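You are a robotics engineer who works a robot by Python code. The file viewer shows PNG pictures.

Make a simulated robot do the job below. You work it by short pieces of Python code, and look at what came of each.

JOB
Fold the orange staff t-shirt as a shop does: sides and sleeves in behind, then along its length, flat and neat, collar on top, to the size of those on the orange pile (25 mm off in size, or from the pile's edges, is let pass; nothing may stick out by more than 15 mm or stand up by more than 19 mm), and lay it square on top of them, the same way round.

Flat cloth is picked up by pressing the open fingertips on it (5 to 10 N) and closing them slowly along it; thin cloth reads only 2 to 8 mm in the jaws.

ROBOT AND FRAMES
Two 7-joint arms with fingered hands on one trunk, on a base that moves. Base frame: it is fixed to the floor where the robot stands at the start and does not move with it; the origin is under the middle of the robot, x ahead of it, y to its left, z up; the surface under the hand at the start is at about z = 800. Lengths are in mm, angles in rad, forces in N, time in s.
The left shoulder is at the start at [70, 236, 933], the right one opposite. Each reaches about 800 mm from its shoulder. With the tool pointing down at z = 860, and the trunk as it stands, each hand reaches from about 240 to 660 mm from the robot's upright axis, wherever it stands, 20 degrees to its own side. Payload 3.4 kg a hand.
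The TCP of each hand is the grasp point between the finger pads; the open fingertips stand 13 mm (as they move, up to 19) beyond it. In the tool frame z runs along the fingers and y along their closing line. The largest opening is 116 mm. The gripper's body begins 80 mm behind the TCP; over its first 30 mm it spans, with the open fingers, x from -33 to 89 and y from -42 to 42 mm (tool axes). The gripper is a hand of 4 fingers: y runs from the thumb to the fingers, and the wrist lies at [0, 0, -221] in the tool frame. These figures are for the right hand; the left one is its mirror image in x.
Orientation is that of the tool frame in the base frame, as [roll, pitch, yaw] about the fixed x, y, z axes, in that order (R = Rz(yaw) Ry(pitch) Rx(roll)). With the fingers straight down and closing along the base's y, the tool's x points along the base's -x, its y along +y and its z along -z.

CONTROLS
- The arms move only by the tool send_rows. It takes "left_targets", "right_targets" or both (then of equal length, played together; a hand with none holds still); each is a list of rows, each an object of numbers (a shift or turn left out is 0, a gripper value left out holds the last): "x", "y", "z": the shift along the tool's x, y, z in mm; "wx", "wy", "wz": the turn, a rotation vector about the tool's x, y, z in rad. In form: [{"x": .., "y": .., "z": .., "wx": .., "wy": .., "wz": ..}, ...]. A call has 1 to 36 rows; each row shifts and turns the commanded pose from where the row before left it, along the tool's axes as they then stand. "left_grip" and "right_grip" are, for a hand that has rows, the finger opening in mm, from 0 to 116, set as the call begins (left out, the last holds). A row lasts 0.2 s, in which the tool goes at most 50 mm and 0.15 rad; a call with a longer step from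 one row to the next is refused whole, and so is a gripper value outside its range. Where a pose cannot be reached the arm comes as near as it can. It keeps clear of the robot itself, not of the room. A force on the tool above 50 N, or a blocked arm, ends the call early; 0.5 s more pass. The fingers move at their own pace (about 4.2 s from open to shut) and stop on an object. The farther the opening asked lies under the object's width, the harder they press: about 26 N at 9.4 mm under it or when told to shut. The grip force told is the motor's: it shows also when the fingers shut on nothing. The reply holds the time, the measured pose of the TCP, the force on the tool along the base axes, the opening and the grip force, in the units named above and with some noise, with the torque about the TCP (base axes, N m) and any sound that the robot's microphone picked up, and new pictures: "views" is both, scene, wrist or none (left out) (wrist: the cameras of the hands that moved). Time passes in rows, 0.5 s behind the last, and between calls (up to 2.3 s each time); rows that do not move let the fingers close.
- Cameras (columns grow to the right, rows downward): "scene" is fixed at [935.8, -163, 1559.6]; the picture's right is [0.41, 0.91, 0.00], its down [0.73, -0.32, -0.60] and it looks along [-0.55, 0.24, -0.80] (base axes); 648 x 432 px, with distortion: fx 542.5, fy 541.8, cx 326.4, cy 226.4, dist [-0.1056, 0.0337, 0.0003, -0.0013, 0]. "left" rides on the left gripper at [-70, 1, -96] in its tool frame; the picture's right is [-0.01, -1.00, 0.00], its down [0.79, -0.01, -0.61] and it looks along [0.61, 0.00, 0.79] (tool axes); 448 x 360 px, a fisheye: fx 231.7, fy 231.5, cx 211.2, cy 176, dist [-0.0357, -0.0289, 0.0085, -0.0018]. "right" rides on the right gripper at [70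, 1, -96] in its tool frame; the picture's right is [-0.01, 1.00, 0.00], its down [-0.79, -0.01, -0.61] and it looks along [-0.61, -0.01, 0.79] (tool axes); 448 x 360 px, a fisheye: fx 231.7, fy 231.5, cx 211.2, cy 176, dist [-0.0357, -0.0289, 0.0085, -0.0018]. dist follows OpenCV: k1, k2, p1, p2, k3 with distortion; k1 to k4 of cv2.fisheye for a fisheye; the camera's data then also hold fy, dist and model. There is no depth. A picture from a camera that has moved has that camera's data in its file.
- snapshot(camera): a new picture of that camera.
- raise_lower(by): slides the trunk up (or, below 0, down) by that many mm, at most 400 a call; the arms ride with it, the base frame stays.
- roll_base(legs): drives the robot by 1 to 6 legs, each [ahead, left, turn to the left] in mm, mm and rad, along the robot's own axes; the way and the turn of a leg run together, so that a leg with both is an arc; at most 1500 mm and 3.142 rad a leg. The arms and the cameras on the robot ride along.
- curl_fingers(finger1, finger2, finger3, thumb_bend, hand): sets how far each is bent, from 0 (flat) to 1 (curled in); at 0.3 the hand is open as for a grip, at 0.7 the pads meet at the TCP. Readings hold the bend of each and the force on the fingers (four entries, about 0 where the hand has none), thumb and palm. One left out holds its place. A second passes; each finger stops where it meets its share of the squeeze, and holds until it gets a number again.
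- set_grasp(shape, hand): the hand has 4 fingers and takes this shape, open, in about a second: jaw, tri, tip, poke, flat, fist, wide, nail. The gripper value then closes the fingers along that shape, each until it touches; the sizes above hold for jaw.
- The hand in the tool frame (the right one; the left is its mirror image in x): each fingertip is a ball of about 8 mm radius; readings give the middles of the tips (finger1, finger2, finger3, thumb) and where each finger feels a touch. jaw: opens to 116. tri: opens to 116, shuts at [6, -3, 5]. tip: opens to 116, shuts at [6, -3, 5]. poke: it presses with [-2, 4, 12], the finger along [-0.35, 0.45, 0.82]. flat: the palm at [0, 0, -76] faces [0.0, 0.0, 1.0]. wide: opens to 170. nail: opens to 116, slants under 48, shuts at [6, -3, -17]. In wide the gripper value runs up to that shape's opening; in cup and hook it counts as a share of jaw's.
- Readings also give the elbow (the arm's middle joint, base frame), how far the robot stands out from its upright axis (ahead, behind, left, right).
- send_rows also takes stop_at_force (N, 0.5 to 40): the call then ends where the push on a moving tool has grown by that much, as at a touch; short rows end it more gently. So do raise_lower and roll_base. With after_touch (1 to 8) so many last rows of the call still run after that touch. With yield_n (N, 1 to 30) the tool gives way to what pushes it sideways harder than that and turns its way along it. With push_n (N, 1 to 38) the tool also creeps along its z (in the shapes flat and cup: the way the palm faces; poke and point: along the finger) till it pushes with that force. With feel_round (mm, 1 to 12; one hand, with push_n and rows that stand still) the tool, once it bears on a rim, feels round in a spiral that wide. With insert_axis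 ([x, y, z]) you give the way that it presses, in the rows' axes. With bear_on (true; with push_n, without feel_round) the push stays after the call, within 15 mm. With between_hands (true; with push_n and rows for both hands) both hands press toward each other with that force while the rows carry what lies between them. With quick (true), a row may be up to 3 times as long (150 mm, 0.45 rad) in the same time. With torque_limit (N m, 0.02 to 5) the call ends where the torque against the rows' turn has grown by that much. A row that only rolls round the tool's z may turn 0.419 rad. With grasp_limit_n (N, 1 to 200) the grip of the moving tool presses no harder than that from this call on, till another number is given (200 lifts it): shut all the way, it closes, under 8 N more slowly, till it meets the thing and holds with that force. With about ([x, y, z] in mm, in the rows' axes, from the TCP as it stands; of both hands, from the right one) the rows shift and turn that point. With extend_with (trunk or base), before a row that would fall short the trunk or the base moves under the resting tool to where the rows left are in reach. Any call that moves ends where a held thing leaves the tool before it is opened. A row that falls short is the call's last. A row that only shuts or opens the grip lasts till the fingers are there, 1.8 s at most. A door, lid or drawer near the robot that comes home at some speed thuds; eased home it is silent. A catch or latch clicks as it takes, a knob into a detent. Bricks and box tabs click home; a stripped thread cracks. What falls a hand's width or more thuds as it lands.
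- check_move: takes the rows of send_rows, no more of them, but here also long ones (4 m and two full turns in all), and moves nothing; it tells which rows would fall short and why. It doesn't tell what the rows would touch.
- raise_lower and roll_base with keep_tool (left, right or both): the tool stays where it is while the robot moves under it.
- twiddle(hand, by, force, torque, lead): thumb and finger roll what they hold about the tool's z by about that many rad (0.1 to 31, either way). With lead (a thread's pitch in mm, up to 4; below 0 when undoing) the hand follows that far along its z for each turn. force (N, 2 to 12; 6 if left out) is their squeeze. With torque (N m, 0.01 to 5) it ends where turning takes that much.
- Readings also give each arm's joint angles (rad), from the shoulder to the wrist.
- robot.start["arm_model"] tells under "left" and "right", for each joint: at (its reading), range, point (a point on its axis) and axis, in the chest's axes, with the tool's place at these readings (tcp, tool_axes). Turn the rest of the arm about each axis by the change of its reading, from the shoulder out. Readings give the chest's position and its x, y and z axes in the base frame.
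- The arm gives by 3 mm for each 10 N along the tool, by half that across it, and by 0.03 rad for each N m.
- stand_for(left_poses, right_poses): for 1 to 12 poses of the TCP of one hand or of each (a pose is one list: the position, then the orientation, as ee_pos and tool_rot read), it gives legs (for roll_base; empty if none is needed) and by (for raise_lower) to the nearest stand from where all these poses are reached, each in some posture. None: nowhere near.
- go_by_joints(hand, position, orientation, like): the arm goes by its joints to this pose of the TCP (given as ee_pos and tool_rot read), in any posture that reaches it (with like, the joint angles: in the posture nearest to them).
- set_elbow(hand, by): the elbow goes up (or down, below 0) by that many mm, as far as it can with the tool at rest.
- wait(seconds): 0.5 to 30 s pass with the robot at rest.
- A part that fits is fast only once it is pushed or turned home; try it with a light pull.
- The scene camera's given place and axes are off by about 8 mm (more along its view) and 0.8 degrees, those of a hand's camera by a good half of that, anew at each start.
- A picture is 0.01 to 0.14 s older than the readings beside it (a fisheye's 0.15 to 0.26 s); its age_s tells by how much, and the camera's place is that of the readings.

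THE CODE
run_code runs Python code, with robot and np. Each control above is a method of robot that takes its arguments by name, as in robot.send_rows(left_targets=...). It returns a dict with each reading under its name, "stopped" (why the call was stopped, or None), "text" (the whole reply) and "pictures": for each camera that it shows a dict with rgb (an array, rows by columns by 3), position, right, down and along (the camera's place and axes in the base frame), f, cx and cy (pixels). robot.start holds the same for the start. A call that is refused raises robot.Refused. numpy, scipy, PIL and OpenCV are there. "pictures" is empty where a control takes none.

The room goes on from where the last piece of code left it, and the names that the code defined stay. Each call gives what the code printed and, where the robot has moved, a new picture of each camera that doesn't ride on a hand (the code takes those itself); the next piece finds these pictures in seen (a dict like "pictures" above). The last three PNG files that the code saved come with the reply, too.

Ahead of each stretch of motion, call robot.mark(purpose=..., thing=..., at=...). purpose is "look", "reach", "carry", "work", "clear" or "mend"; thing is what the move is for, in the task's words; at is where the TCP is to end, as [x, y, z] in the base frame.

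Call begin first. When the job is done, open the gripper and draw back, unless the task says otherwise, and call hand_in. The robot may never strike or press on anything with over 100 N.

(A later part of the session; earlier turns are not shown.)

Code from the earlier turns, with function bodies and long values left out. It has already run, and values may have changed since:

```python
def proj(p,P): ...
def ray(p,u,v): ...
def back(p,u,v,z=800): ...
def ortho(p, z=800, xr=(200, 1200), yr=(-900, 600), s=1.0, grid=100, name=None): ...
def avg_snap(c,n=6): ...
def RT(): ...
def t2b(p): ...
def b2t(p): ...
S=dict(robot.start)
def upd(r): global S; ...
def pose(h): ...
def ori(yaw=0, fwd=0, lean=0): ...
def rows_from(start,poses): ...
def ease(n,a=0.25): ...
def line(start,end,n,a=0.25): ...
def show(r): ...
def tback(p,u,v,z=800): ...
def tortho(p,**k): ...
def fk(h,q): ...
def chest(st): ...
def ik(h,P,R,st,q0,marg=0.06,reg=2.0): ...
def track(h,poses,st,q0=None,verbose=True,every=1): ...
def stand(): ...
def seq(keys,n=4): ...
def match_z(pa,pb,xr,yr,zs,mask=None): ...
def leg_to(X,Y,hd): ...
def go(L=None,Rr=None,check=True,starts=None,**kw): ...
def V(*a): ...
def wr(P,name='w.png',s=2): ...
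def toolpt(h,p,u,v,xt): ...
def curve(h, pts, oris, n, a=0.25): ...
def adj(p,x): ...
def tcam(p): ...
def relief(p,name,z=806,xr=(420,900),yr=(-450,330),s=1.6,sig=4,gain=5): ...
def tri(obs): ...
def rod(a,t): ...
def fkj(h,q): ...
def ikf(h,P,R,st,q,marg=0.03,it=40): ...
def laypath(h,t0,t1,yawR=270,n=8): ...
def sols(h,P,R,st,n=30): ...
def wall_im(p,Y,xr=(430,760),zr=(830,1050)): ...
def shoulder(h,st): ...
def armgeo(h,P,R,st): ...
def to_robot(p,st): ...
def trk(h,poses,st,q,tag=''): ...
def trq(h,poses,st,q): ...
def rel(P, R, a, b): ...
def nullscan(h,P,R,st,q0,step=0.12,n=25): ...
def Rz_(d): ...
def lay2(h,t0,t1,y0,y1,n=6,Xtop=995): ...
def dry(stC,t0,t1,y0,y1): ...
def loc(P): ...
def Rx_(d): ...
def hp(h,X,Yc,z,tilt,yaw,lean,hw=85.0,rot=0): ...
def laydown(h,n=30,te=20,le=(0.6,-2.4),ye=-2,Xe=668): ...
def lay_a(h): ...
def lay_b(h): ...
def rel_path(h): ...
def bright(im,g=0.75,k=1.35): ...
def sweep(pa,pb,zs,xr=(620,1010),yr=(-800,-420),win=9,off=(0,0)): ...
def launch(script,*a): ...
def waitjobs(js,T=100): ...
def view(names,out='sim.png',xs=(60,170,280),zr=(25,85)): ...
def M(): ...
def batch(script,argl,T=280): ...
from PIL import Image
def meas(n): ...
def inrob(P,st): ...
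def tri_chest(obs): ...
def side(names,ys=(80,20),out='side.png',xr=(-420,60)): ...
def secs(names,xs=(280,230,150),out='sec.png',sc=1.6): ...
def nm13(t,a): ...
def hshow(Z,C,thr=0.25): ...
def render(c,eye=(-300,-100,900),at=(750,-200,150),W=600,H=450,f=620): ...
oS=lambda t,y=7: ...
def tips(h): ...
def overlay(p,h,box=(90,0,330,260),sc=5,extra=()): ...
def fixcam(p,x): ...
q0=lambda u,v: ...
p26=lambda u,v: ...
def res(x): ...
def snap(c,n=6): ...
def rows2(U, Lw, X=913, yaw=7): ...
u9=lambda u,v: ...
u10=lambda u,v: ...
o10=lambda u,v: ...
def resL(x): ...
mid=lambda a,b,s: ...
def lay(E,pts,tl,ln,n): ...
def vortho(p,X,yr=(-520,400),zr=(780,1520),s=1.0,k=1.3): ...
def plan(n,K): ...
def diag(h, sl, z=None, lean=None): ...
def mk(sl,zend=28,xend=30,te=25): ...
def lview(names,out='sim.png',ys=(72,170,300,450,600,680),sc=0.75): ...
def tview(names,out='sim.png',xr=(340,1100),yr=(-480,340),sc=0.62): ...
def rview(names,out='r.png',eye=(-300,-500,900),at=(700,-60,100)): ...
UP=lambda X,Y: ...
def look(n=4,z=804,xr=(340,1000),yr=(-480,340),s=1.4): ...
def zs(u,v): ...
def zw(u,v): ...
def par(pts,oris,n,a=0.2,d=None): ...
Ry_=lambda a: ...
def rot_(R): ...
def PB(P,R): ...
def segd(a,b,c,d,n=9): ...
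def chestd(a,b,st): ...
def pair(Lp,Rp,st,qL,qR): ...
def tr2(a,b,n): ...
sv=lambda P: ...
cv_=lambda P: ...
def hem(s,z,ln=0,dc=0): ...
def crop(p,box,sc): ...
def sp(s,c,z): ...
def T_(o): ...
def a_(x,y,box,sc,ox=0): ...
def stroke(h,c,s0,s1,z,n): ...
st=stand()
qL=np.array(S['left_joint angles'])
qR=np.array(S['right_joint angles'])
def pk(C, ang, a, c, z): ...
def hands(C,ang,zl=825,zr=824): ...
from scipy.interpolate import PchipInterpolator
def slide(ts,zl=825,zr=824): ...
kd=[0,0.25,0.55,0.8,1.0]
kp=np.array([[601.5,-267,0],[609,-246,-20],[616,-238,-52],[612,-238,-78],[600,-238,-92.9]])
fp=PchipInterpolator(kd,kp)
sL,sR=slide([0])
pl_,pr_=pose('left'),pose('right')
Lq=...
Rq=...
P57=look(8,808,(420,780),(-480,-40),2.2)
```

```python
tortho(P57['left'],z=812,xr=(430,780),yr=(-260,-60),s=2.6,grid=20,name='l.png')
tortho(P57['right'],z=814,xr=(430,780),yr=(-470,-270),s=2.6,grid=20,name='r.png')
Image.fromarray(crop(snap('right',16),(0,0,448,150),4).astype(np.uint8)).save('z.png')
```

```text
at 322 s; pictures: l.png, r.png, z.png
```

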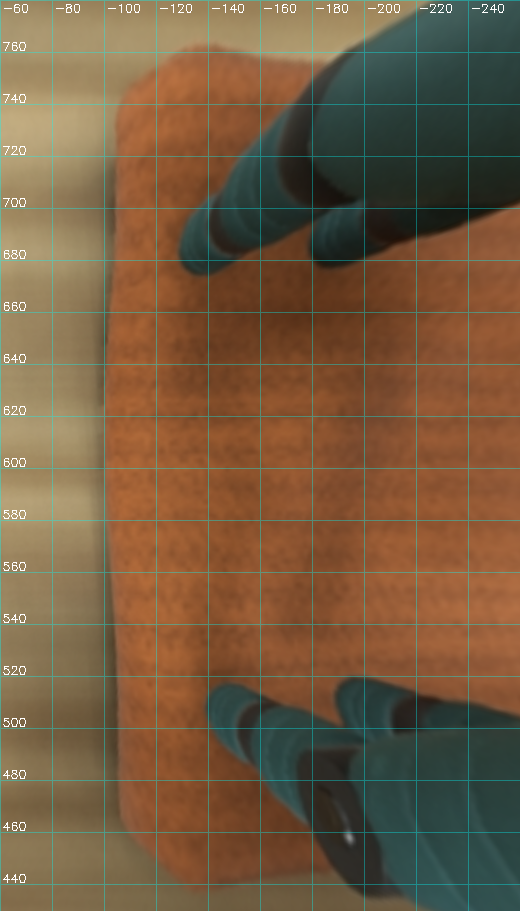

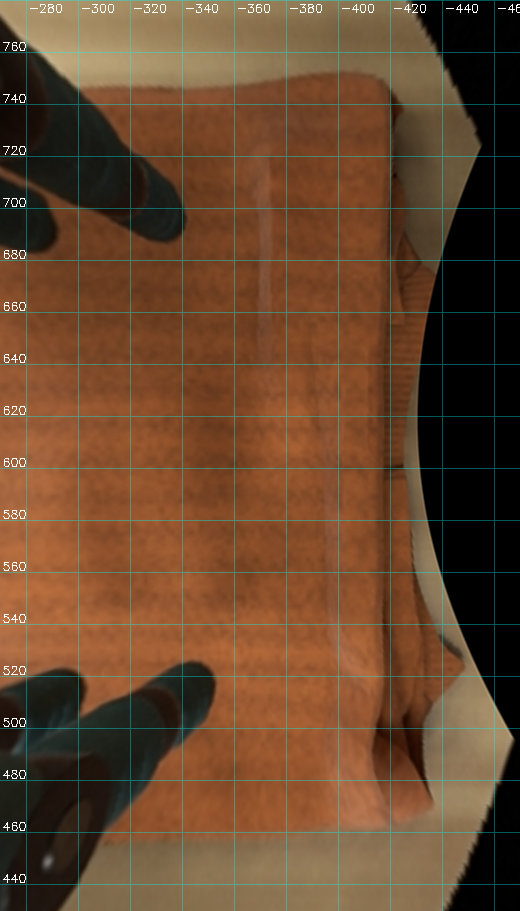

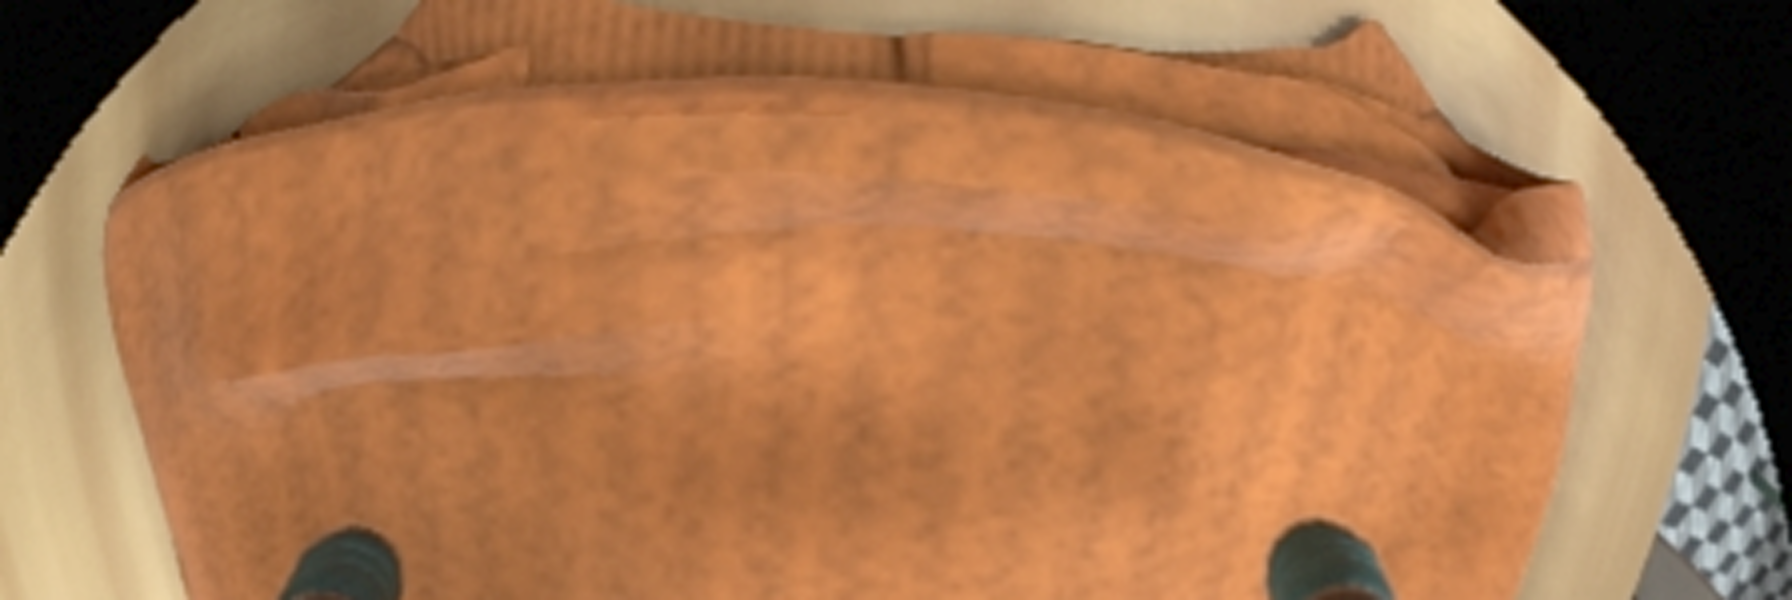

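```python
sL,sR=slide([0],826,829)
r=go(line(pose('left'),sL[0],4),line(pose('right'),sR[0],4))
robot.mark(purpose='work',thing='orange staff t-shirt',at=t2b(slide([1])[1][0][0]).tolist())
ts=ease(22,0.2)
a,b=slide(ts,826,829)
a=[sL[0]]*5+a; b=[sR[0]]*5+b
r=go(a,b,starts={'left':sL[0],'right':sR[0]},push_n=6)
P58=look(8,808,(400,820),(-440,-40),2.2)
```

```text
stopped: None t 322.9
left T [ 595.2 -145.   826.5] z_t [ 0.  0. -1.] y_t [-1.   -0.06 -0.  ] F [ 0.6 -0.2  1. ] w 115.6 gf 0.0 elb [ 519.  144. 1110.] q [1.464, 0.876, -1.726, 2.007, -1.738, 1.386, 1.475]
right T [ 605.3 -337.5  829.8] z_t [ 0.  0. -1.] y_t [-1.   -0.05 -0.  ] F [-0.1 -0.5  0.4] w 115.3 gf 0.1 elb [ 397. -563. 1077.] q [1.354, 0.288, -1.552, 1.473, -1.773, 1.504, 0.871]
base T [ 154.1 -197.5] -15.3 chest z 1134.8 out [560.0, 260.0, 490.0, 340.0]
stopped: None t 329.0
left T [ 722.2 -236.8  821.5] z_t [-0.01  0.01 -1.  ] y_t [-0.01  1.    0.01] F [0.4 2.1 5.8] w 113.8 gf 0.0 elb [ 553.   10. 1100.] q [1.449, 0.367, -1.674, 1.161, -1.618, 1.396, -0.49]
right T [ 529.8 -238.5  821.3] z_t [ 0.01 -0.   -1.  ] y_t [-0.  1. -0.] F [ 1.3 -2.6  6.2] w 115.9 gf 0.1 elb [ 403. -517. 1037.] q [1.197, 0.119, -1.494, 1.649, -1.946, 1.627, 2.806]
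base T [ 154.1 -197.5] -15.3 chest z 1134.8 out [660.0, 260.0, 380.0, 300.0]
at 330 s; pictures: scene, w.png, s.png, a.png
```

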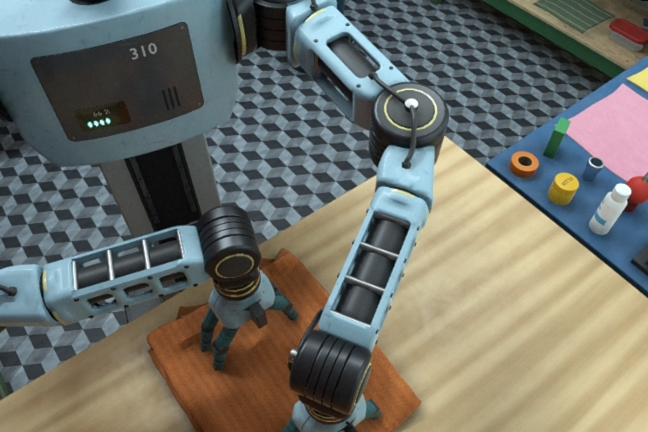

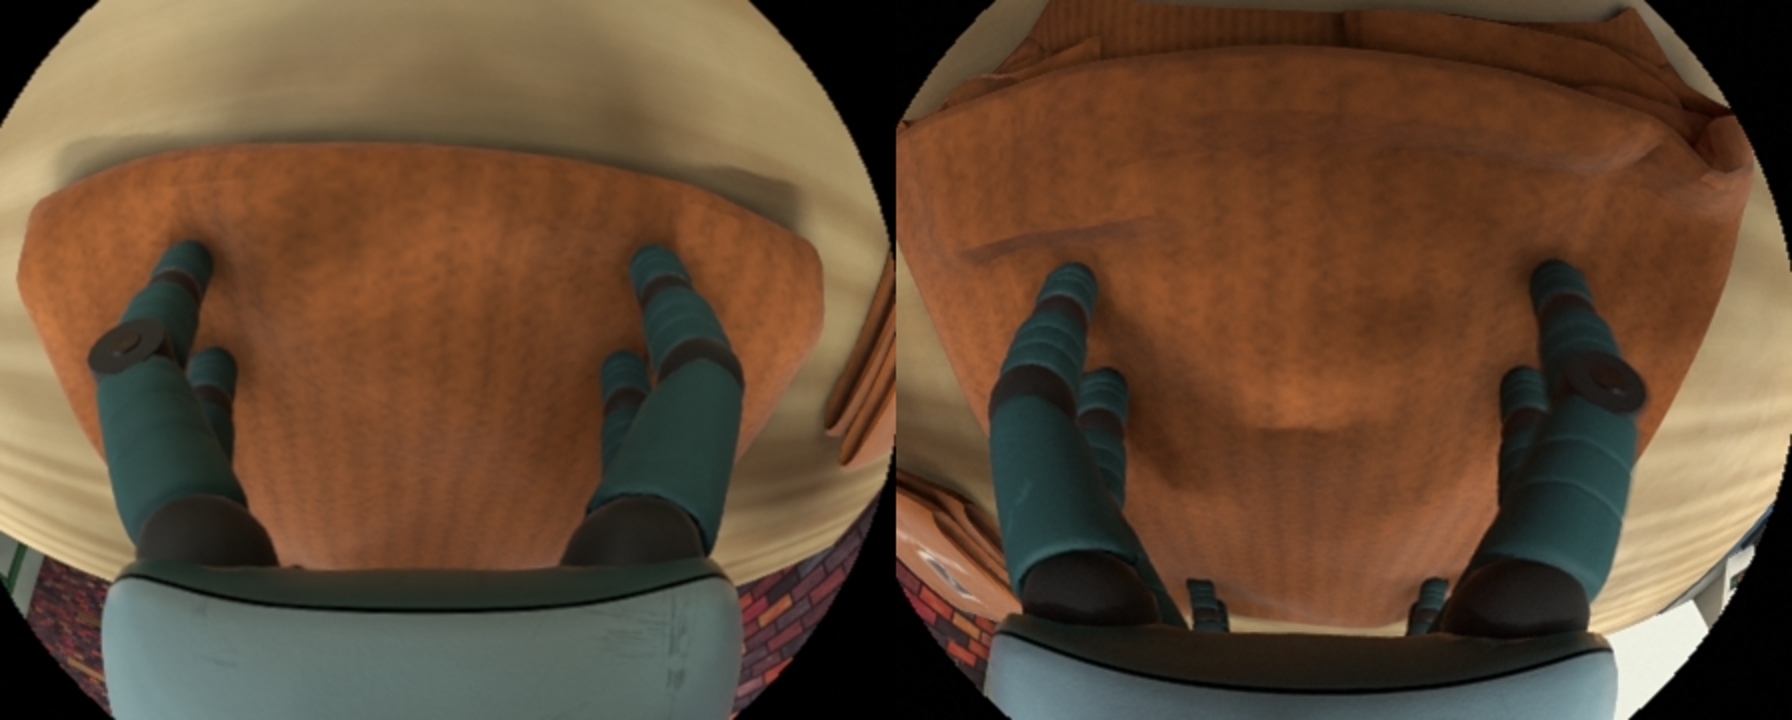

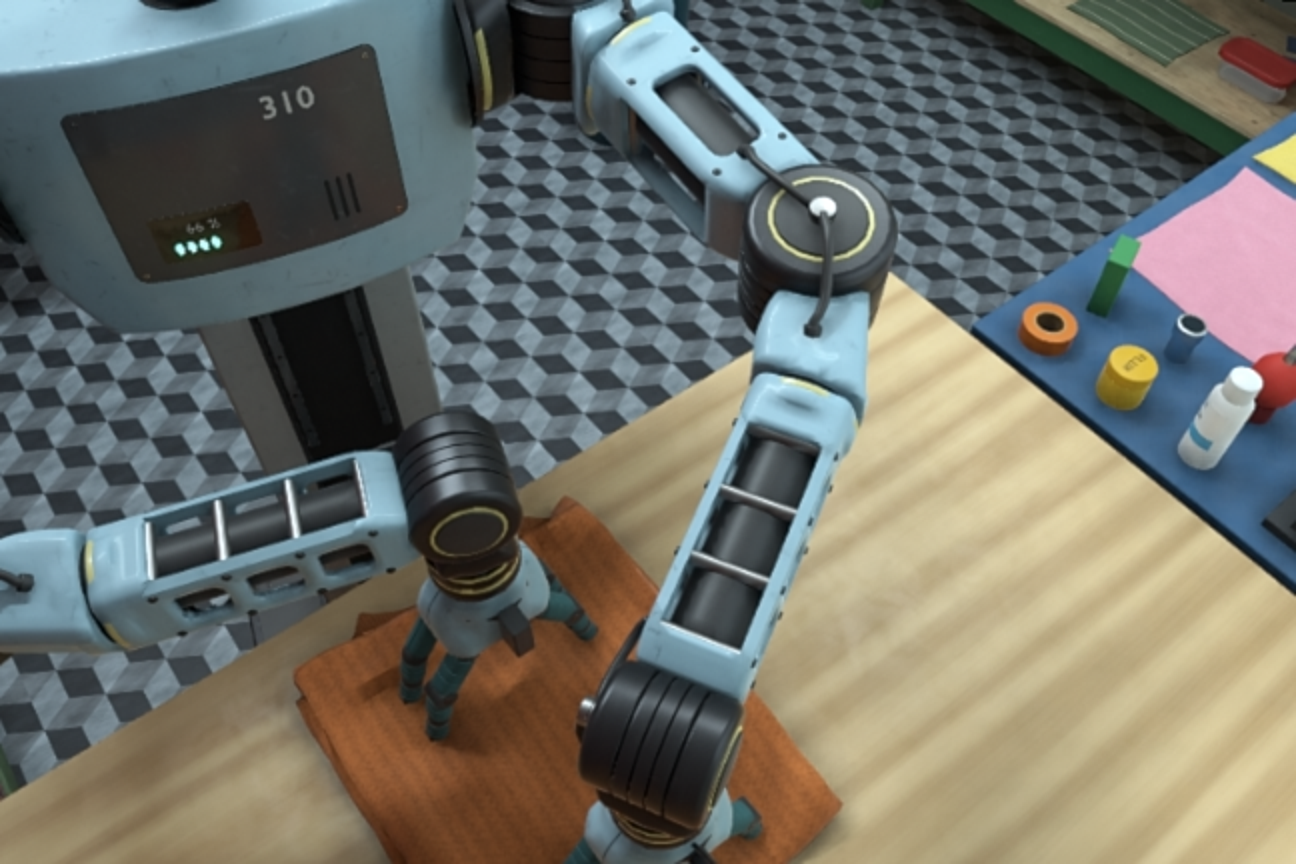

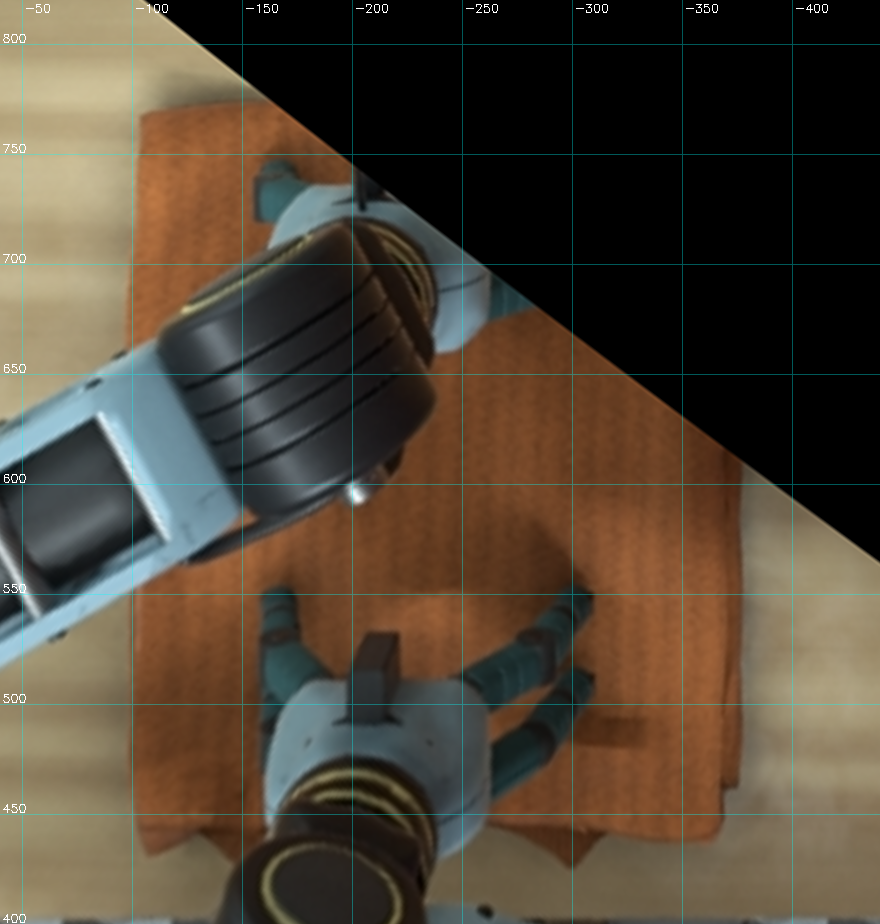

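```python
st=stand()
robot.mark(purpose='work',thing='orange staff t-shirt',at=t2b(pose('right')[0]+V(-103,0,0)).tolist())
r=upd(robot.roll_base(legs=[leg_to(st[0]-103,st[1],st[2])])); show(r)
P59=look(8,808,(280,720),(-440,-40),2.2)
```

```text
stopped: None t 334.2
left T [ 619.4 -237.5  821.6] z_t [-0.  0. -1.] y_t [-0.01  1.    0.  ] F [ 1.3 -0.4  5.9] w 115.6 gf 0.0 elb [ 449.   10. 1100.] q [1.449, 0.365, -1.674, 1.161, -1.618, 1.395, -0.492]
right T [ 427.  -237.8  821.3] z_t [ 0.01 -0.   -1.  ] y_t [-0.  1. -0.] F [ 2.1 -0.2  5.8] w 115.9 gf 0.0 elb [ 299. -516. 1037.] q [1.197, 0.117, -1.494, 1.649, -1.946, 1.627, 2.81]
base T [  48.6 -200.7] -15.3 chest z 1134.8 out [660.0, 260.0, 380.0, 300.0]
at 334 s; pictures: scene, w.png, s.png, a.png
```

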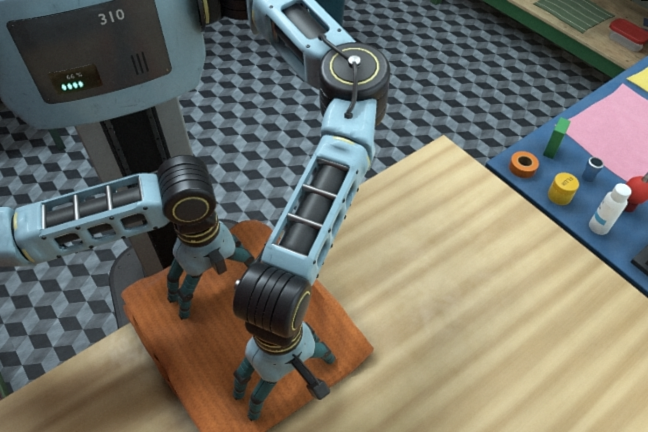

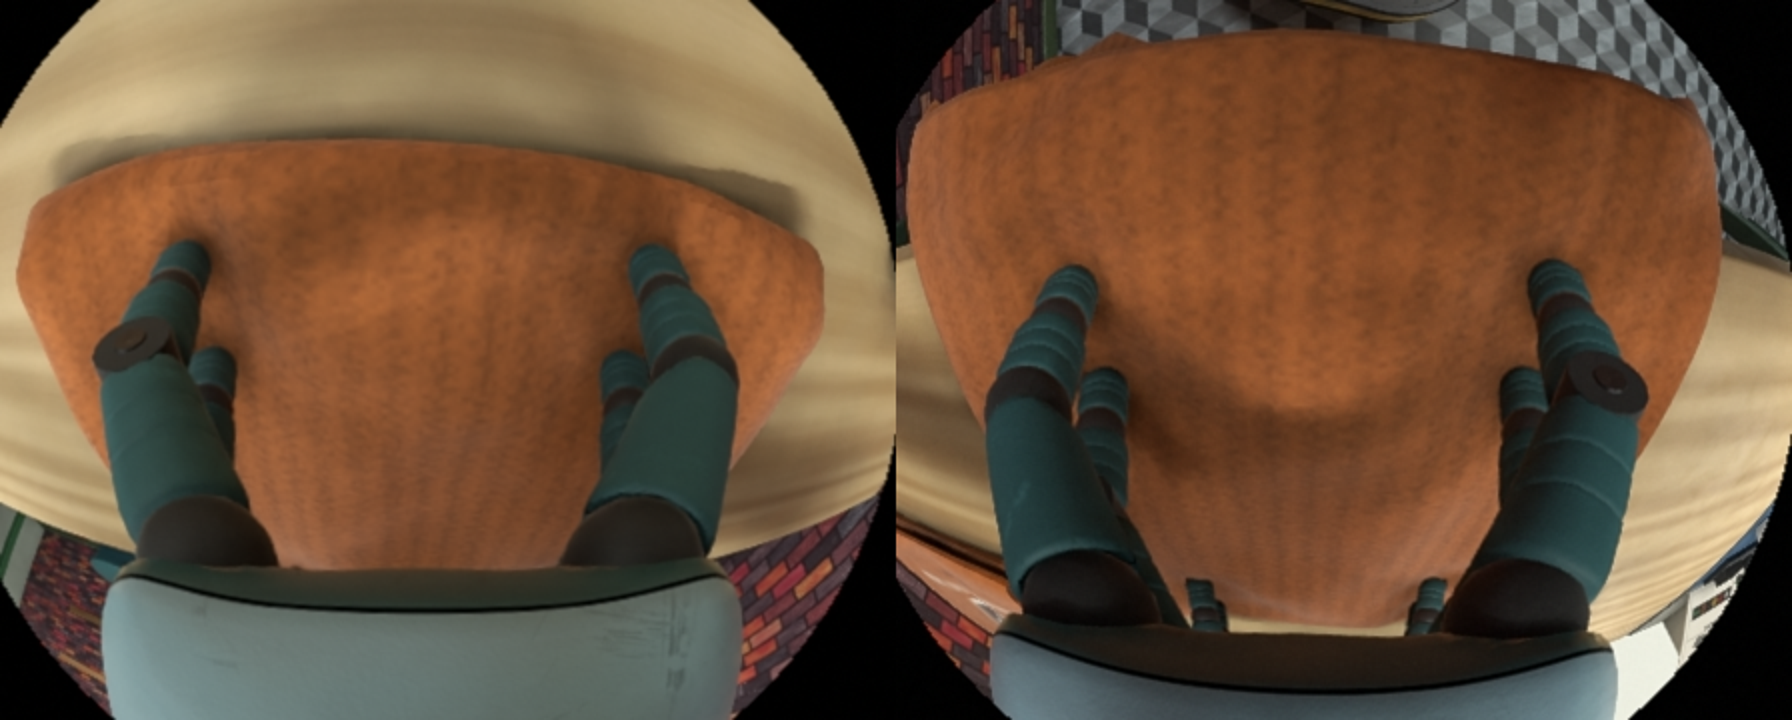

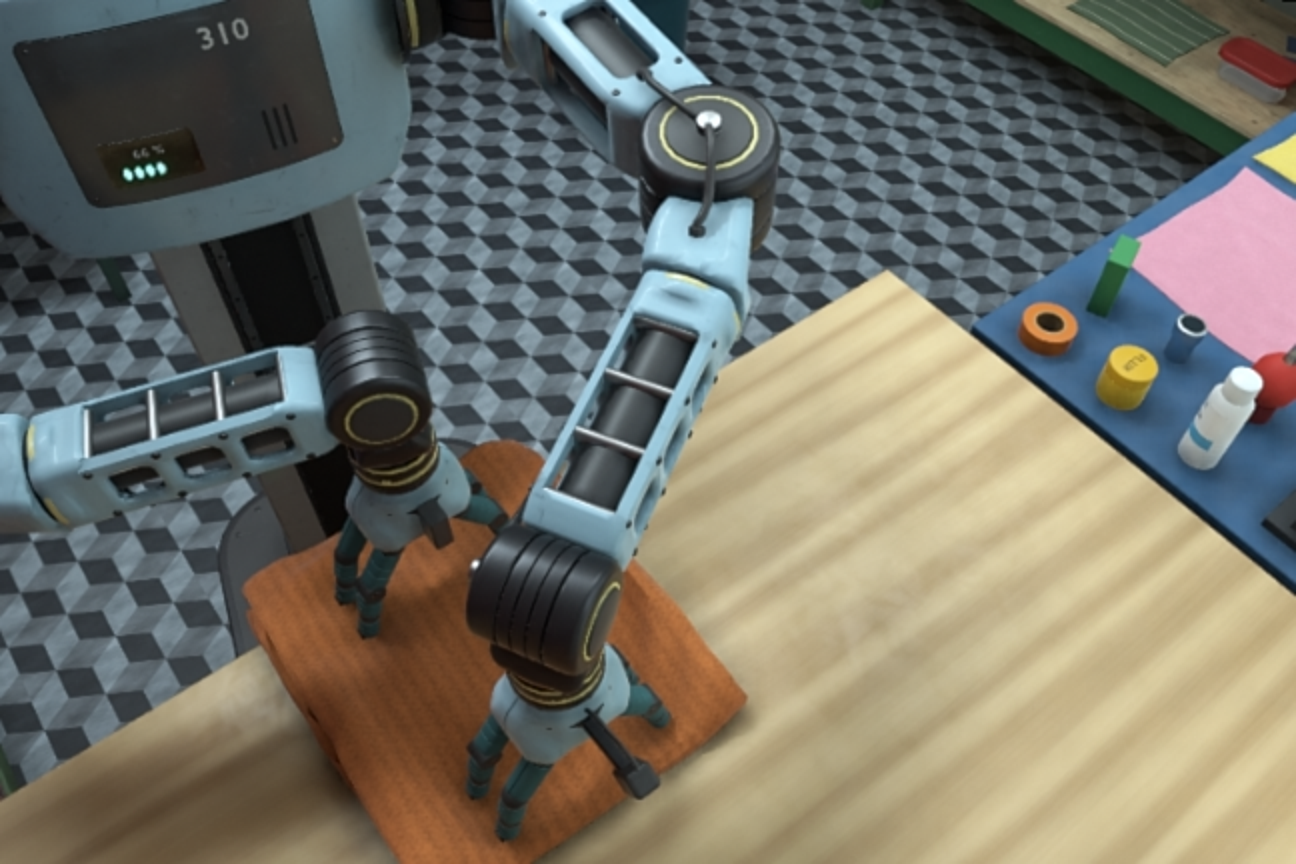

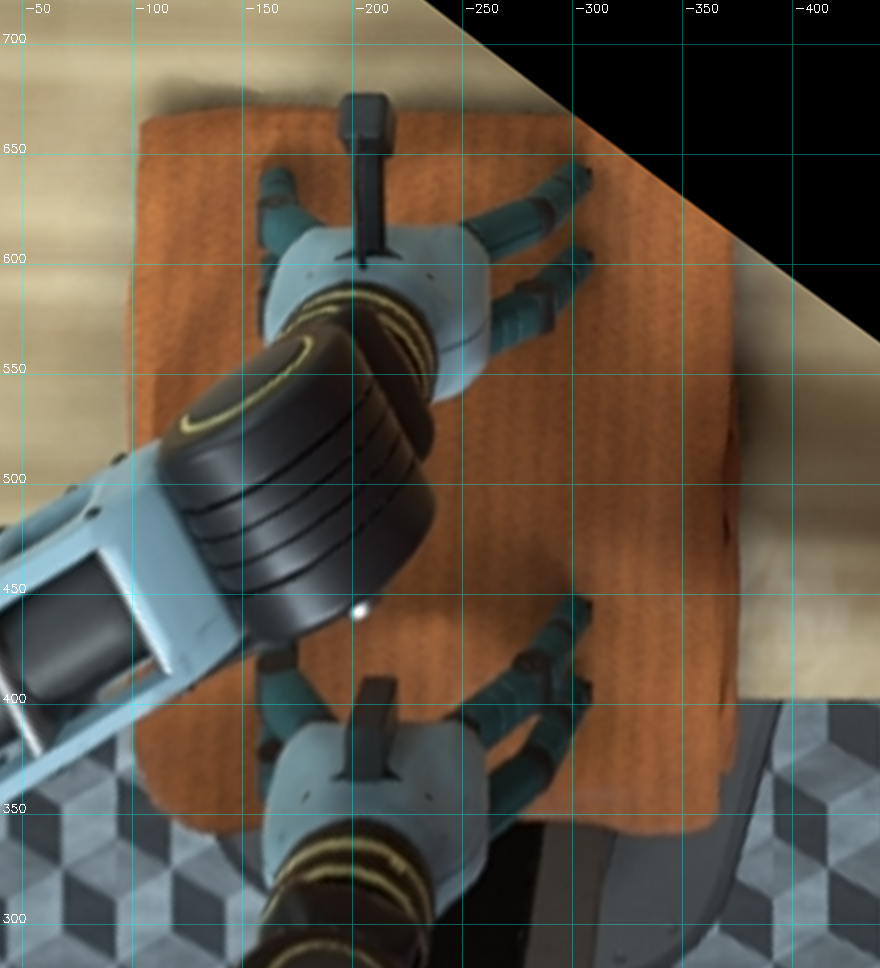

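```python
def hq(X,Yc,z,tilt,toe=8,hw=70,rot=0):
    out=[]
    for sg,y in((1,90),(-1,270)):
        out.append((V(X,Yc,z)+Rz_(rot)@V(0,sg*hw,0),Rz_(rot)@ori(0,tilt)@ori(0).T@Rx_(-sg*toe)@ori(y)))
    return out
print([np.round(x[1],2) for x in hq(0,0,0,90)])
rng=np.random.default_rng(0)
def sols(h,P,R,st,n=30):
    lim=np.array(robot.start['arm_model'][h]['range']); out=[]
    for i in range(n):
        q=rng.uniform(lim[:,0],lim[:,1])
        for k in range(3): q,e,pts=ikf(h,P,R,st,q)
        if e<1: out.append((q,pts[3]))
    return out
stP=(385,-260,-18,1200)
for h,(P,R) in zip(['left','right'],hq(925,-603,870,15)):
    print(h,armgeo(h,P,R,stP))
    for q,e in sorted(sols(h,P,R,stP,20),key=lambda x:x[0][2]): print('  ',q.round(2),e.round())
```

```text
[array([[-0.14, -0.  ,  0.99],
       [-0.99,  0.  , -0.14],
       [-0.  , -1.  , -0.  ]]), array([[-0.14,  0.  ,  0.99],
       [ 0.99, -0.  ,  0.14],
       [ 0.  ,  1.  , -0.  ]])]
left (np.float64(571.5621511800782), np.float64(-299.52355632819933))
   [ 1.53 -0.37 -2.23  0.54 -1.22  0.99  1.21] [ 724. -249. 1172.]
   [ 1.11 -0.37 -0.91  0.54  0.49 -1.32 -2.06] [ 708. -244. 1106.]
   [ 1.11 -0.37 -0.91  0.54 -2.66  1.32  1.08] [ 708. -244. 1106.]
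   [ 1.11 -0.37 -0.91  0.54  0.49 -1.32 -2.06] [ 708. -244. 1106.]
right (np.float64(537.366573010295), np.float64(-701.0365561382863))
   [ 1.09  0.52 -1.03  0.97  1.21 -1.3  -0.01] [ 564. -687. 1099.]
   [ 0.84  0.17 -0.16  0.97 -2.7   1.58  2.87] [ 580. -615. 1042.]
   [ 0.83  0.1  -0.04  0.97 -2.82  1.6   2.82] [ 584. -601. 1039.]
   [ 1.74 -0.26  2.48  0.97  1.19  0.95  2.2 ] [ 654. -541. 1224.]
   [ 1.75 -0.24  2.51  0.97  1.16  0.93  2.21] [ 653. -544. 1227.]
   [ 1.76 -0.24  2.52  0.97  1.15  0.93  2.21] [ 653. -544. 1228.]
   [ 1.76 -0.24  2.53  0.97  1.14  0.92  2.21] [ 653. -545. 1228.]
at 334 s; pictures: none, as the robot has not moved
```

```python
def hq(X,Yc,z,tilt,toe=8,hw=70,rot=0,ry=270):
    out=[]
    for sg,y in((1,90),(-1,ry)):
        out.append((V(X,Yc,z)+Rz_(rot)@V(0,sg*hw,0),Rz_(rot)@ori(0,tilt)@ori(0).T@Rx_(-sg*toe)@ori(y)))
    return out
def chain(keys,qL,qR,n=8,pr=True,**kw):
    # keys: (X,Yc,z,tilt,rot, bx,by,hd,cz)
    keys=np.array(keys,float); res=[]
    for k0,k1 in zip(keys[:-1],keys[1:]):
        eL=eR=0;dm=dc=1e9;ey=0
        for t in np.linspace(0,1,n+1):
            k=k0+(k1-k0)*t; L_,R_=hq(*k[:4],rot=k[4],**kw); o=pair([L_],[R_],tuple(k[5:]),qL,qR); qL,qR=o[:2]
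            eL=max(eL,o[2]);eR=max(eR,o[3]);dm=min(dm,o[4]);dc=min(dc,o[5]);ey=min(ey,o[7][1])
        res.append((eL,eR,dm,dc,ey))
        if pr: print(k1.round().astype(int).tolist(),'err',eL,eR,'arm',dm,'chest',dc,'ey',ey,'\n    ',qL.round(2),qR.round(2),o[6],o[7])
    return qL,qR,res
keys=[(925,-603,870,15,0,385,-260,-18,1200),(800,-603,1000,10,0,385,-260,-18,1280),(690,-603,1130,5,0,385,-260,-18,1400),
      (480,-238,1130,20,0,-50,-238,0,1300),(480,-238,1100,45,0,-130,-238,0,1200),(420,-238,900,75,0,-230,-238,0,1000),(383,-238,805,90,0,-280,-238,0,850)]
for ry,qR in((90,np.array([1.3,0.5,-1.5,0.97,-1.7,1.3,0.4])),(270,np.array([1.3,0.5,-1.5,0.97,-1.7,1.3,-2.7]))):
    print('ry',ry); chain(keys,np.array([1.53,-0.37,-2.23,0.54,-1.22,0.99,1.21]),qR,ry=ry)
```

```text
ry 90
[800, -603, 1000, 10, 0, 385, -260, -18, 1280] err 0 0 arm 140 chest 81 ey -767.0 
     [ 1.87 -0.26 -2.16  1.22 -1.22  0.96  1.67] [ 1.3   1.04 -1.43  1.66 -1.63  1.29  0.28] [ 737. -226. 1342.] [ 465. -767. 1241.]
[690, -603, 1130, 5, 0, 385, -260, -18, 1400] err 0 0 arm 140 chest 78 ey -782.0 
     [ 1.98 -0.32 -2.07  1.46 -1.19  0.94  1.92] [ 1.29  1.37 -1.43  2.03 -1.58  1.35  0.33] [ 719. -236. 1488.] [ 378. -782. 1381.]
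[480, -238, 1130, 20, 0, -50, -238, 0, 1300] err 0 0 arm 140 chest 78 ey -782.0 
     [ 2.21  0.45 -2.21  1.79 -1.33  0.89  1.17] [ 1.5   0.6  -1.39  1.79 -1.86  1.46  1.15] [ 239.   97. 1439.] [ 265. -606. 1290.]
[480, -238, 1100, 45, 0, -130, -238, 0, 1200] err 0 0 arm 140 chest 129 ey -606.0 
     [ 2.32  0.4  -2.3   1.78 -1.78  0.72  1.46] [ 1.57  0.6  -1.41  1.78 -2.2   1.29  1.17] [ 147.   84. 1365.] [ 185. -605. 1205.]
[420, -238, 900, 75, 0, -230, -238, 0, 1000] err 0 0 arm 140 chest 128 ey -615.0 
     [ 2.13  0.39 -2.35  1.86 -2.83  0.95  2.18] [ 2.12  0.39 -2.34  1.86 -2.83  0.95  2.17] [  76.   82. 1122.] [  76. -560. 1120.]
[383, -238, 805, 90, 0, -280, -238, 0, 850] err 25 25 arm 140 chest 104 ey -560.0 
     [ 2.32  0.13 -2.54  1.82 -2.83  1.06  2.47] [ 2.32  0.12 -2.54  1.82 -2.83  1.06  2.47] [  10.   16. 1019.] [  10. -492. 1019.]
ry 270
[800, -603, 1000, 10, 0, 385, -260, -18, 1280] err 0 34 arm 140 chest 81 ey -768.0 
     [ 1.87 -0.26 -2.16  1.22 -1.22  0.96  1.67] [ 1.43  1.04 -1.58  1.66 -1.57  1.24 -2.86] [ 737. -226. 1342.] [ 467. -768. 1257.]
[690, -603, 1130, 5, 0, 385, -260, -18, 1400] err 0 0 arm 140 chest 78 ey -782.0 
     [ 1.98 -0.32 -2.07  1.46 -1.19  0.94  1.92] [ 1.44  1.37 -1.6   2.03 -1.56  1.32 -2.81] [ 719. -236. 1488.] [ 379. -782. 1389.]
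[480, -238, 1130, 20, 0, -50, -238, 0, 1300] err 0 0 arm 140 chest 78 ey -782.0 
     [ 2.21  0.45 -2.21  1.79 -1.33  0.89  1.17] [ 1.61  0.61 -1.51  1.79 -1.79  1.38 -1.97] [ 239.   97. 1439.] [ 264. -608. 1313.]
[480, -238, 1100, 45, 0, -130, -238, 0, 1200] err 0 0 arm 140 chest 129 ey -609.0 
     [ 2.32  0.4  -2.3   1.78 -1.78  0.72  1.46] [ 1.68  0.61 -1.54  1.78 -2.14  1.22 -1.92] [ 147.   84. 1365.] [ 183. -607. 1228.]
[420, -238, 900, 75, 0, -230, -238, 0, 1000] err 0 0 arm 140 chest 128 ey -615.0 
     [ 2.13  0.39 -2.35  1.86 -2.83  0.95  2.18] [ 2.12  0.39 -2.34  1.86 -2.83  0.95 -0.97] [  76.   82. 1122.] [  76. -560. 1120.]
[383, -238, 805, 90, 0, -280, -238, 0, 850] err 25 25 arm 140 chest 104 ey -560.0 
     [ 2.32  0.13 -2.54  1.82 -2.83  1.06  2.47] [ 2.32  0.13 -2.54  1.82 -2.83  1.06 -0.67] [  10.   16. 1019.] [  10. -493. 1019.]
at 334 s; pictures: none, as the robot has not moved
```

```python
def hq(X,Yc,z,tilt,toe=3,hw=70,rot=0,ry=90):
    out=[]
    for sg,y in((1,90),(-1,ry)):
        out.append((V(X,Yc,z)+Rz_(rot)@V(0,sg*hw,0),Rz_(rot)@ori(0,tilt)@ori(0).T@Rx_(-sg*toe)@ori(y)))
    return out
import time; t0=time.time()
for tilt in (90,100):
  for bx in (-250,-300,-350):
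    for cz in (700,780,860):
        P,R=hq(383,-238,800,tilt)[0]; st=(bx,-238,0,cz); q=np.array([2.2,0.3,-2.4,1.6,-2.6,0.9,2.2])
        for k in range(3): q,e,pts=ikf('left',P,R,st,q)
        print(tilt,bx,cz,round(e,1),q.round(2),pts[3].round())
print(time.time()-t0)
```

```text
90 -250 700 0.0 [ 2.54  0.34 -2.33  1.89 -2.59  1.    2.1 ] [-12.  69. 909.]
90 -250 780 0.0 [ 2.38  0.31 -2.38  1.95 -2.79  1.14  2.26] [ 21.  61. 961.]
90 -250 860 7.4 [ 2.3   0.11 -2.54  1.92 -2.83  1.23  2.51] [  44.   12. 1025.]
90 -300 700 0.0 [ 2.44  0.28 -2.35  1.67 -2.62  0.89  2.07] [-39.  53. 893.]
90 -300 780 0.0 [ 2.3   0.26 -2.39  1.73 -2.81  1.01  2.24] [-12.  48. 944.]
90 -300 860 11.9 [ 2.21  0.09 -2.54  1.7  -2.83  1.1   2.46] [   7.    6. 1006.]
90 -350 700 0.0 [ 2.33  0.21 -2.35  1.42 -2.62  0.76  2.03] [-65.  34. 873.]
90 -350 780 0.2 [ 2.19  0.2  -2.39  1.48 -2.82  0.88  2.21] [-44.  33. 922.]
90 -350 860 13.7 [ 2.11  0.06 -2.54  1.44 -2.83  0.95  2.41] [-29.  -3. 981.]
100 -250 700 0.0 [ 2.5   0.29 -2.4   1.91 -2.83  1.15  2.29] [ -0.  57. 903.]
100 -250 780 11.4 [ 2.43  0.09 -2.54  1.93 -2.83  1.28  2.52] [ 19.   7. 973.]
100 -250 860 31.2 [ 2.23  0.01 -2.54  1.87 -2.83  1.43  2.55] [  54.  -16. 1010.]
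100 -300 700 0.2 [ 2.46  0.16 -2.5   1.7  -2.83  1.01  2.39] [-38.  24. 899.]
100 -300 780 18.4 [ 2.33  0.07 -2.54  1.7  -2.83  1.15  2.47] [-12.   0. 953.]
100 -300 860 38.6 [ 2.15 -0.   -2.54  1.64 -2.83  1.28  2.49] [ 15. -19. 991.]
100 -350 700 2.2 [ 2.35  0.08 -2.54  1.44 -2.83  0.87  2.39] [-66.   4. 878.]
100 -350 780 22.7 [ 2.22  0.03 -2.54  1.44 -2.83  1.01  2.42] [-44. -10. 927.]
100 -350 860 43.1 [ 2.05 -0.03 -2.54  1.38 -2.83  1.11  2.43] [-23. -26. 966.]
0.31001925468444824
at 334 s; pictures: none, as the robot has not moved
```

```python
def swiv(h,P,R,st,q,dz,steps=12):
    # move the elbow up (dz>0) or down in the null space
    for k in range(2): q,e,pts=ikf(h,P,R,st,q)
    z0=pts[3][2]
    for i in range(200):
        if (pts[3][2]-z0)*np.sign(dz)>=abs(dz): break
        J=fkj(h,q)[3]; n=np.linalg.svd(J)[2][-1]
        best=None
        for sg in (1,-1):
            q2,e2,p2=ikf(h,P,R,st,q+sg*0.04*n)
            if e2<1 and (best is None or (p2[3][2]-best[2][3][2])*np.sign(dz)>0): best=(q2,e2,p2)
        if best is None or (best[2][3][2]-pts[3][2])*np.sign(dz)<0.2: break
        q,e,pts=best
    return q,pts[3]
def laykeys(stn,t0=-20,t2=8,t3=32):
    return [(668,-603,1160,t0,0,*stn),(690,-603,1095,t0,0,*stn),(805,-603,1000,(t0+t2)/2,0,*stn),(925,-603,868,t2,0,*stn),(1000,-603,868,t3,0,*stn)]
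for stn in [(385,-300,-18,1250),(385,-330,-18,1250),(395,-330,-12,1250)]:
  for dz in (0,120,-120):
    ks=laykeys(stn); L_,R_=hq(*ks[0][:4])
    qL=np.array([1.98,-0.3,-2.07,1.46,1.95,-0.94,-1.2]); qR=np.array([1.29,1.2,-1.43,2.0,1.56,-1.35,-2.8])
    qL,_=swiv('left',*L_,stn,qL,0); qR,el=swiv('right',*R_,stn,qR,dz)
    a,b,res=chain(ks,qL,qR,n=5,pr=False); print(stn,dz,qR.round(2),el.round(),[tuple(int(v) for v in x) for x in res],b.round(2))
```

```text
(385, -300, -18, 1250) 0 [ 2.03  0.99 -1.77  1.8   2.08 -1.98 -2.59] [ 465. -800. 1322.] [(0, 0, 140, 93, -800), (0, 0, 140, 99, -798), (3, 6, 140, 74, -771), (5, 6, 140, 71, -702)] [ 1.31  0.37 -1.81  0.81  1.57 -0.6  -2.97]
(385, -300, -18, 1250) 120 [ 2.6   0.74 -2.54  1.8   2.38 -1.66 -2.84] [ 451. -752. 1421.] [(0, 0, 140, 93, -754), (0, 0, 140, 99, -754), (3, 6, 140, 74, -733), (5, 6, 140, 71, -702)] [ 1.31  0.37 -1.81  0.81  1.57 -0.6  -2.97]
(385, -300, -18, 1250) -120 [ 2.03  0.99 -1.77  1.8   2.08 -1.98 -2.59] [ 465. -800. 1321.] [(0, 0, 140, 93, -800), (0, 0, 140, 99, -798), (3, 6, 140, 74, -771), (5, 6, 140, 71, -702)] [ 1.31  0.37 -1.81  0.81  1.57 -0.6  -2.97]
(385, -330, -18, 1250) 0 [ 1.94  0.95 -1.66  1.84  2.09 -1.98 -2.48] [ 479. -827. 1314.] [(0, 0, 140, 102, -827), (0, 0, 140, 108, -824), (0, 0, 140, 95, -797), (0, 0, 140, 88, -725)] [ 1.29  0.35 -1.78  0.86  1.44 -0.62 -2.85]
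(385, -330, -18, 1250) 120 [ 2.62  0.67 -2.54  1.84  2.45 -1.6  -2.8 ] [ 458. -768. 1434.] [(0, 0, 140, 102, -770), (0, 0, 140, 108, -770), (0, 0, 140, 95, -750), (0, 0, 140, 88, -714)] [ 1.47  0.28 -2.2   0.86  1.84 -0.46 -2.87]
(385, -330, -18, 1250) -120 [ 1.94  0.95 -1.66  1.84  2.09 -1.98 -2.48] [ 479. -827. 1314.] [(0, 0, 140, 102, -827), (0, 0, 140, 108, -824), (0, 0, 140, 95, -797), (0, 0, 140, 88, -725)] [ 1.29  0.35 -1.78  0.86  1.44 -0.62 -2.85]
(395, -330, -12, 1250) 0 [ 2.08  1.16 -1.78  1.99  2.13 -1.98 -2.44] [ 485. -836. 1311.] [(0, 0, 140, 90, -836), (0, 0, 140, 95, -835), (2, 0, 140, 73, -812), (4, 0, 140, 70, -757)] [ 1.39  0.59 -1.94  1.15  1.36 -0.55 -2.6 ]
(395, -330, -12, 1250) 120 [ 2.71  0.95 -2.54  1.99  2.33 -1.71 -2.65] [ 465. -804. 1397.] [(0, 0, 140, 90, -805), (0, 0, 140, 95, -805), (2, 0, 140, 73, -780), (4, 0, 140, 70, -732)] [ 1.66  0.41 -2.5   1.15  1.82 -0.28 -2.62]
(395, -330, -12, 1250) -120 [ 2.08  1.16 -1.77  1.99  2.13 -1.98 -2.43] [ 486. -836. 1311.] [(0, 0, 140, 90, -836), (0, 0, 140, 95, -835), (2, 0, 140, 73, -812), (4, 0, 140, 70, -757)] [ 1.39  0.59 -1.93  1.15  1.35 -0.56 -2.6 ]
at 334 s; pictures: none, as the robot has not moved
```

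```python
def hq(X,Yc,z,tilt,ll=-3,lr=3,hw=70,rot=0,ry=90):
    out=[]
    for sg,y,ln in((1,90,ll),(-1,ry,lr)):
        out.append((V(X,Yc,z)+Rz_(rot)@V(0,sg*hw,0),Rz_(rot)@ori(0,tilt)@ori(0).T@Rx_(ln)@ori(y)))
    return out
t0_=time.time()
for stn,t0,t2,ll,lr in [((385,-260,-18,1200),-30,8,-13,-7),((385,-240,-18,1200),-30,12,-13,-7),((385,-260,-18,1270),-30,12,-13,-7),((375,-260,-24,1230),-30,8,-13,-7),((385,-260,-18,1230),-30,5,-18,-12),((385,-240,-18,1230),-25,5,-18,-12)]:
    ks=laykeys(stn,t0,t2,t2+24); kw=dict(ll=ll,lr=lr); L_,R_=hq(*ks[0][:4],**kw)
    qL=np.array([1.98,-0.3,-2.07,1.46,1.95,-1.3,-1.2]); qR=np.array([2.03,0.99,-1.77,1.8,2.08,-1.9,-2.6])
    qL,_=swiv('left',*L_,stn,qL,0); qR,el=swiv('right',*R_,stn,qR,100)
    a,b,res=chain(ks,qL,qR,n=5,pr=False,**kw); print(stn,t0,t2,ll,lr,qL.round(2),qR.round(2),el.round(),'\n   ',[tuple(int(v) for v in x) for x in res],a.round(2),b.round(2))
print(time.time()-t0_)
```

```text
(385, -260, -18, 1200) -30 8 -13 -7 [ 1.95 -0.07 -1.57  1.17  2.44 -1.44 -1.5 ] [ 2.57  0.6  -2.52  1.59  2.33 -1.93 -2.97] [ 478. -687. 1385.] 
    [(0, 0, 139, 95, -689), (0, 0, 139, 101, -689), (0, 0, 139, 85, -678), (0, 0, 139, 81, -647)] [ 1.45 -0.36 -2.3   0.46  1.64 -0.75 -1.84] [ 1.69  0.26 -2.5   0.94  1.93 -0.45 -2.74]
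(385, -240, -18, 1200) -30 12 -13 -7 [ 1.94 -0.17 -1.56  1.04  2.43 -1.48 -1.53] [ 2.52  0.68 -2.46  1.57  2.24 -1.98 -2.97] [ 475. -683. 1369.] 
    [(0, 3, 139, 88, -686), (0, 0, 139, 94, -686), (2, 0, 139, 77, -677), (6, 0, 139, 74, -649)] [ 1.24 -0.37 -1.57  0.38  0.79 -0.87 -1.87] [ 1.66  0.35 -2.44  0.98  1.75 -0.39 -2.66]
(385, -260, -18, 1270) -30 12 -13 -7 [ 1.84 -0.04 -1.65  1.28  2.37 -1.31 -1.53] [ 2.45  0.65 -2.54  1.69  2.25 -1.78 -2.91] [ 490. -702. 1432.] 
    [(0, 0, 139, 102, -702), (0, 0, 139, 101, -700), (4, 0, 139, 71, -686), (12, 0, 139, 68, -643)] [ 1.1  -0.37 -1.57  0.28  0.69 -0.72 -1.85] [ 1.48  0.21 -2.51  0.78  1.82 -0.29 -2.65]
(375, -260, -24, 1230) -30 8 -13 -7 [ 1.92  0.11 -1.64  1.35  2.41 -1.34 -1.47] [ 2.34  0.49 -2.34  1.45  2.26 -1.91 -2.97] [ 478. -686. 1391.] 
    [(0, 0, 139, 113, -686), (0, 0, 139, 116, -684), (0, 24, 139, 101, -669), (0, 24, 139, 95, -629)] [ 1.47 -0.19 -2.35  0.64  1.55 -0.69 -1.66] [ 1.34  0.08 -1.92  0.5   1.57 -0.64 -2.97]
(385, -260, -18, 1230) -30 5 -18 -12 [ 1.89  0.02 -1.59  1.34  2.38 -1.27 -1.48] [ 2.54  0.59 -2.54  1.68  2.26 -1.85 -2.93] [ 484. -686. 1412.] 
    [(0, 0, 137, 106, -688), (0, 0, 137, 108, -687), (0, 0, 137, 85, -670), (0, 0, 137, 80, -624)] [ 1.35 -0.33 -2.23  0.38  1.68 -0.65 -1.99] [ 1.58  0.17 -2.51  0.79  1.86 -0.53 -2.67]
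(385, -240, -18, 1230) -25 5 -18 -12 [ 1.92 -0.06 -1.6   1.27  2.33 -1.27 -1.47] [ 2.58  0.68 -2.54  1.71  2.18 -1.82 -2.93] [ 464. -682. 1406.] 
    [(0, 0, 137, 98, -684), (0, 0, 137, 102, -684), (13, 0, 137, 78, -664), (13, 0, 137, 73, -623)] [ 1.21 -0.37 -1.57  0.27  1.03 -0.74 -2.07] [ 1.46  0.28 -2.16  0.74  1.57 -0.64 -2.74]
0.6428797245025635
at 334 s; pictures: none, as the robot has not moved
```

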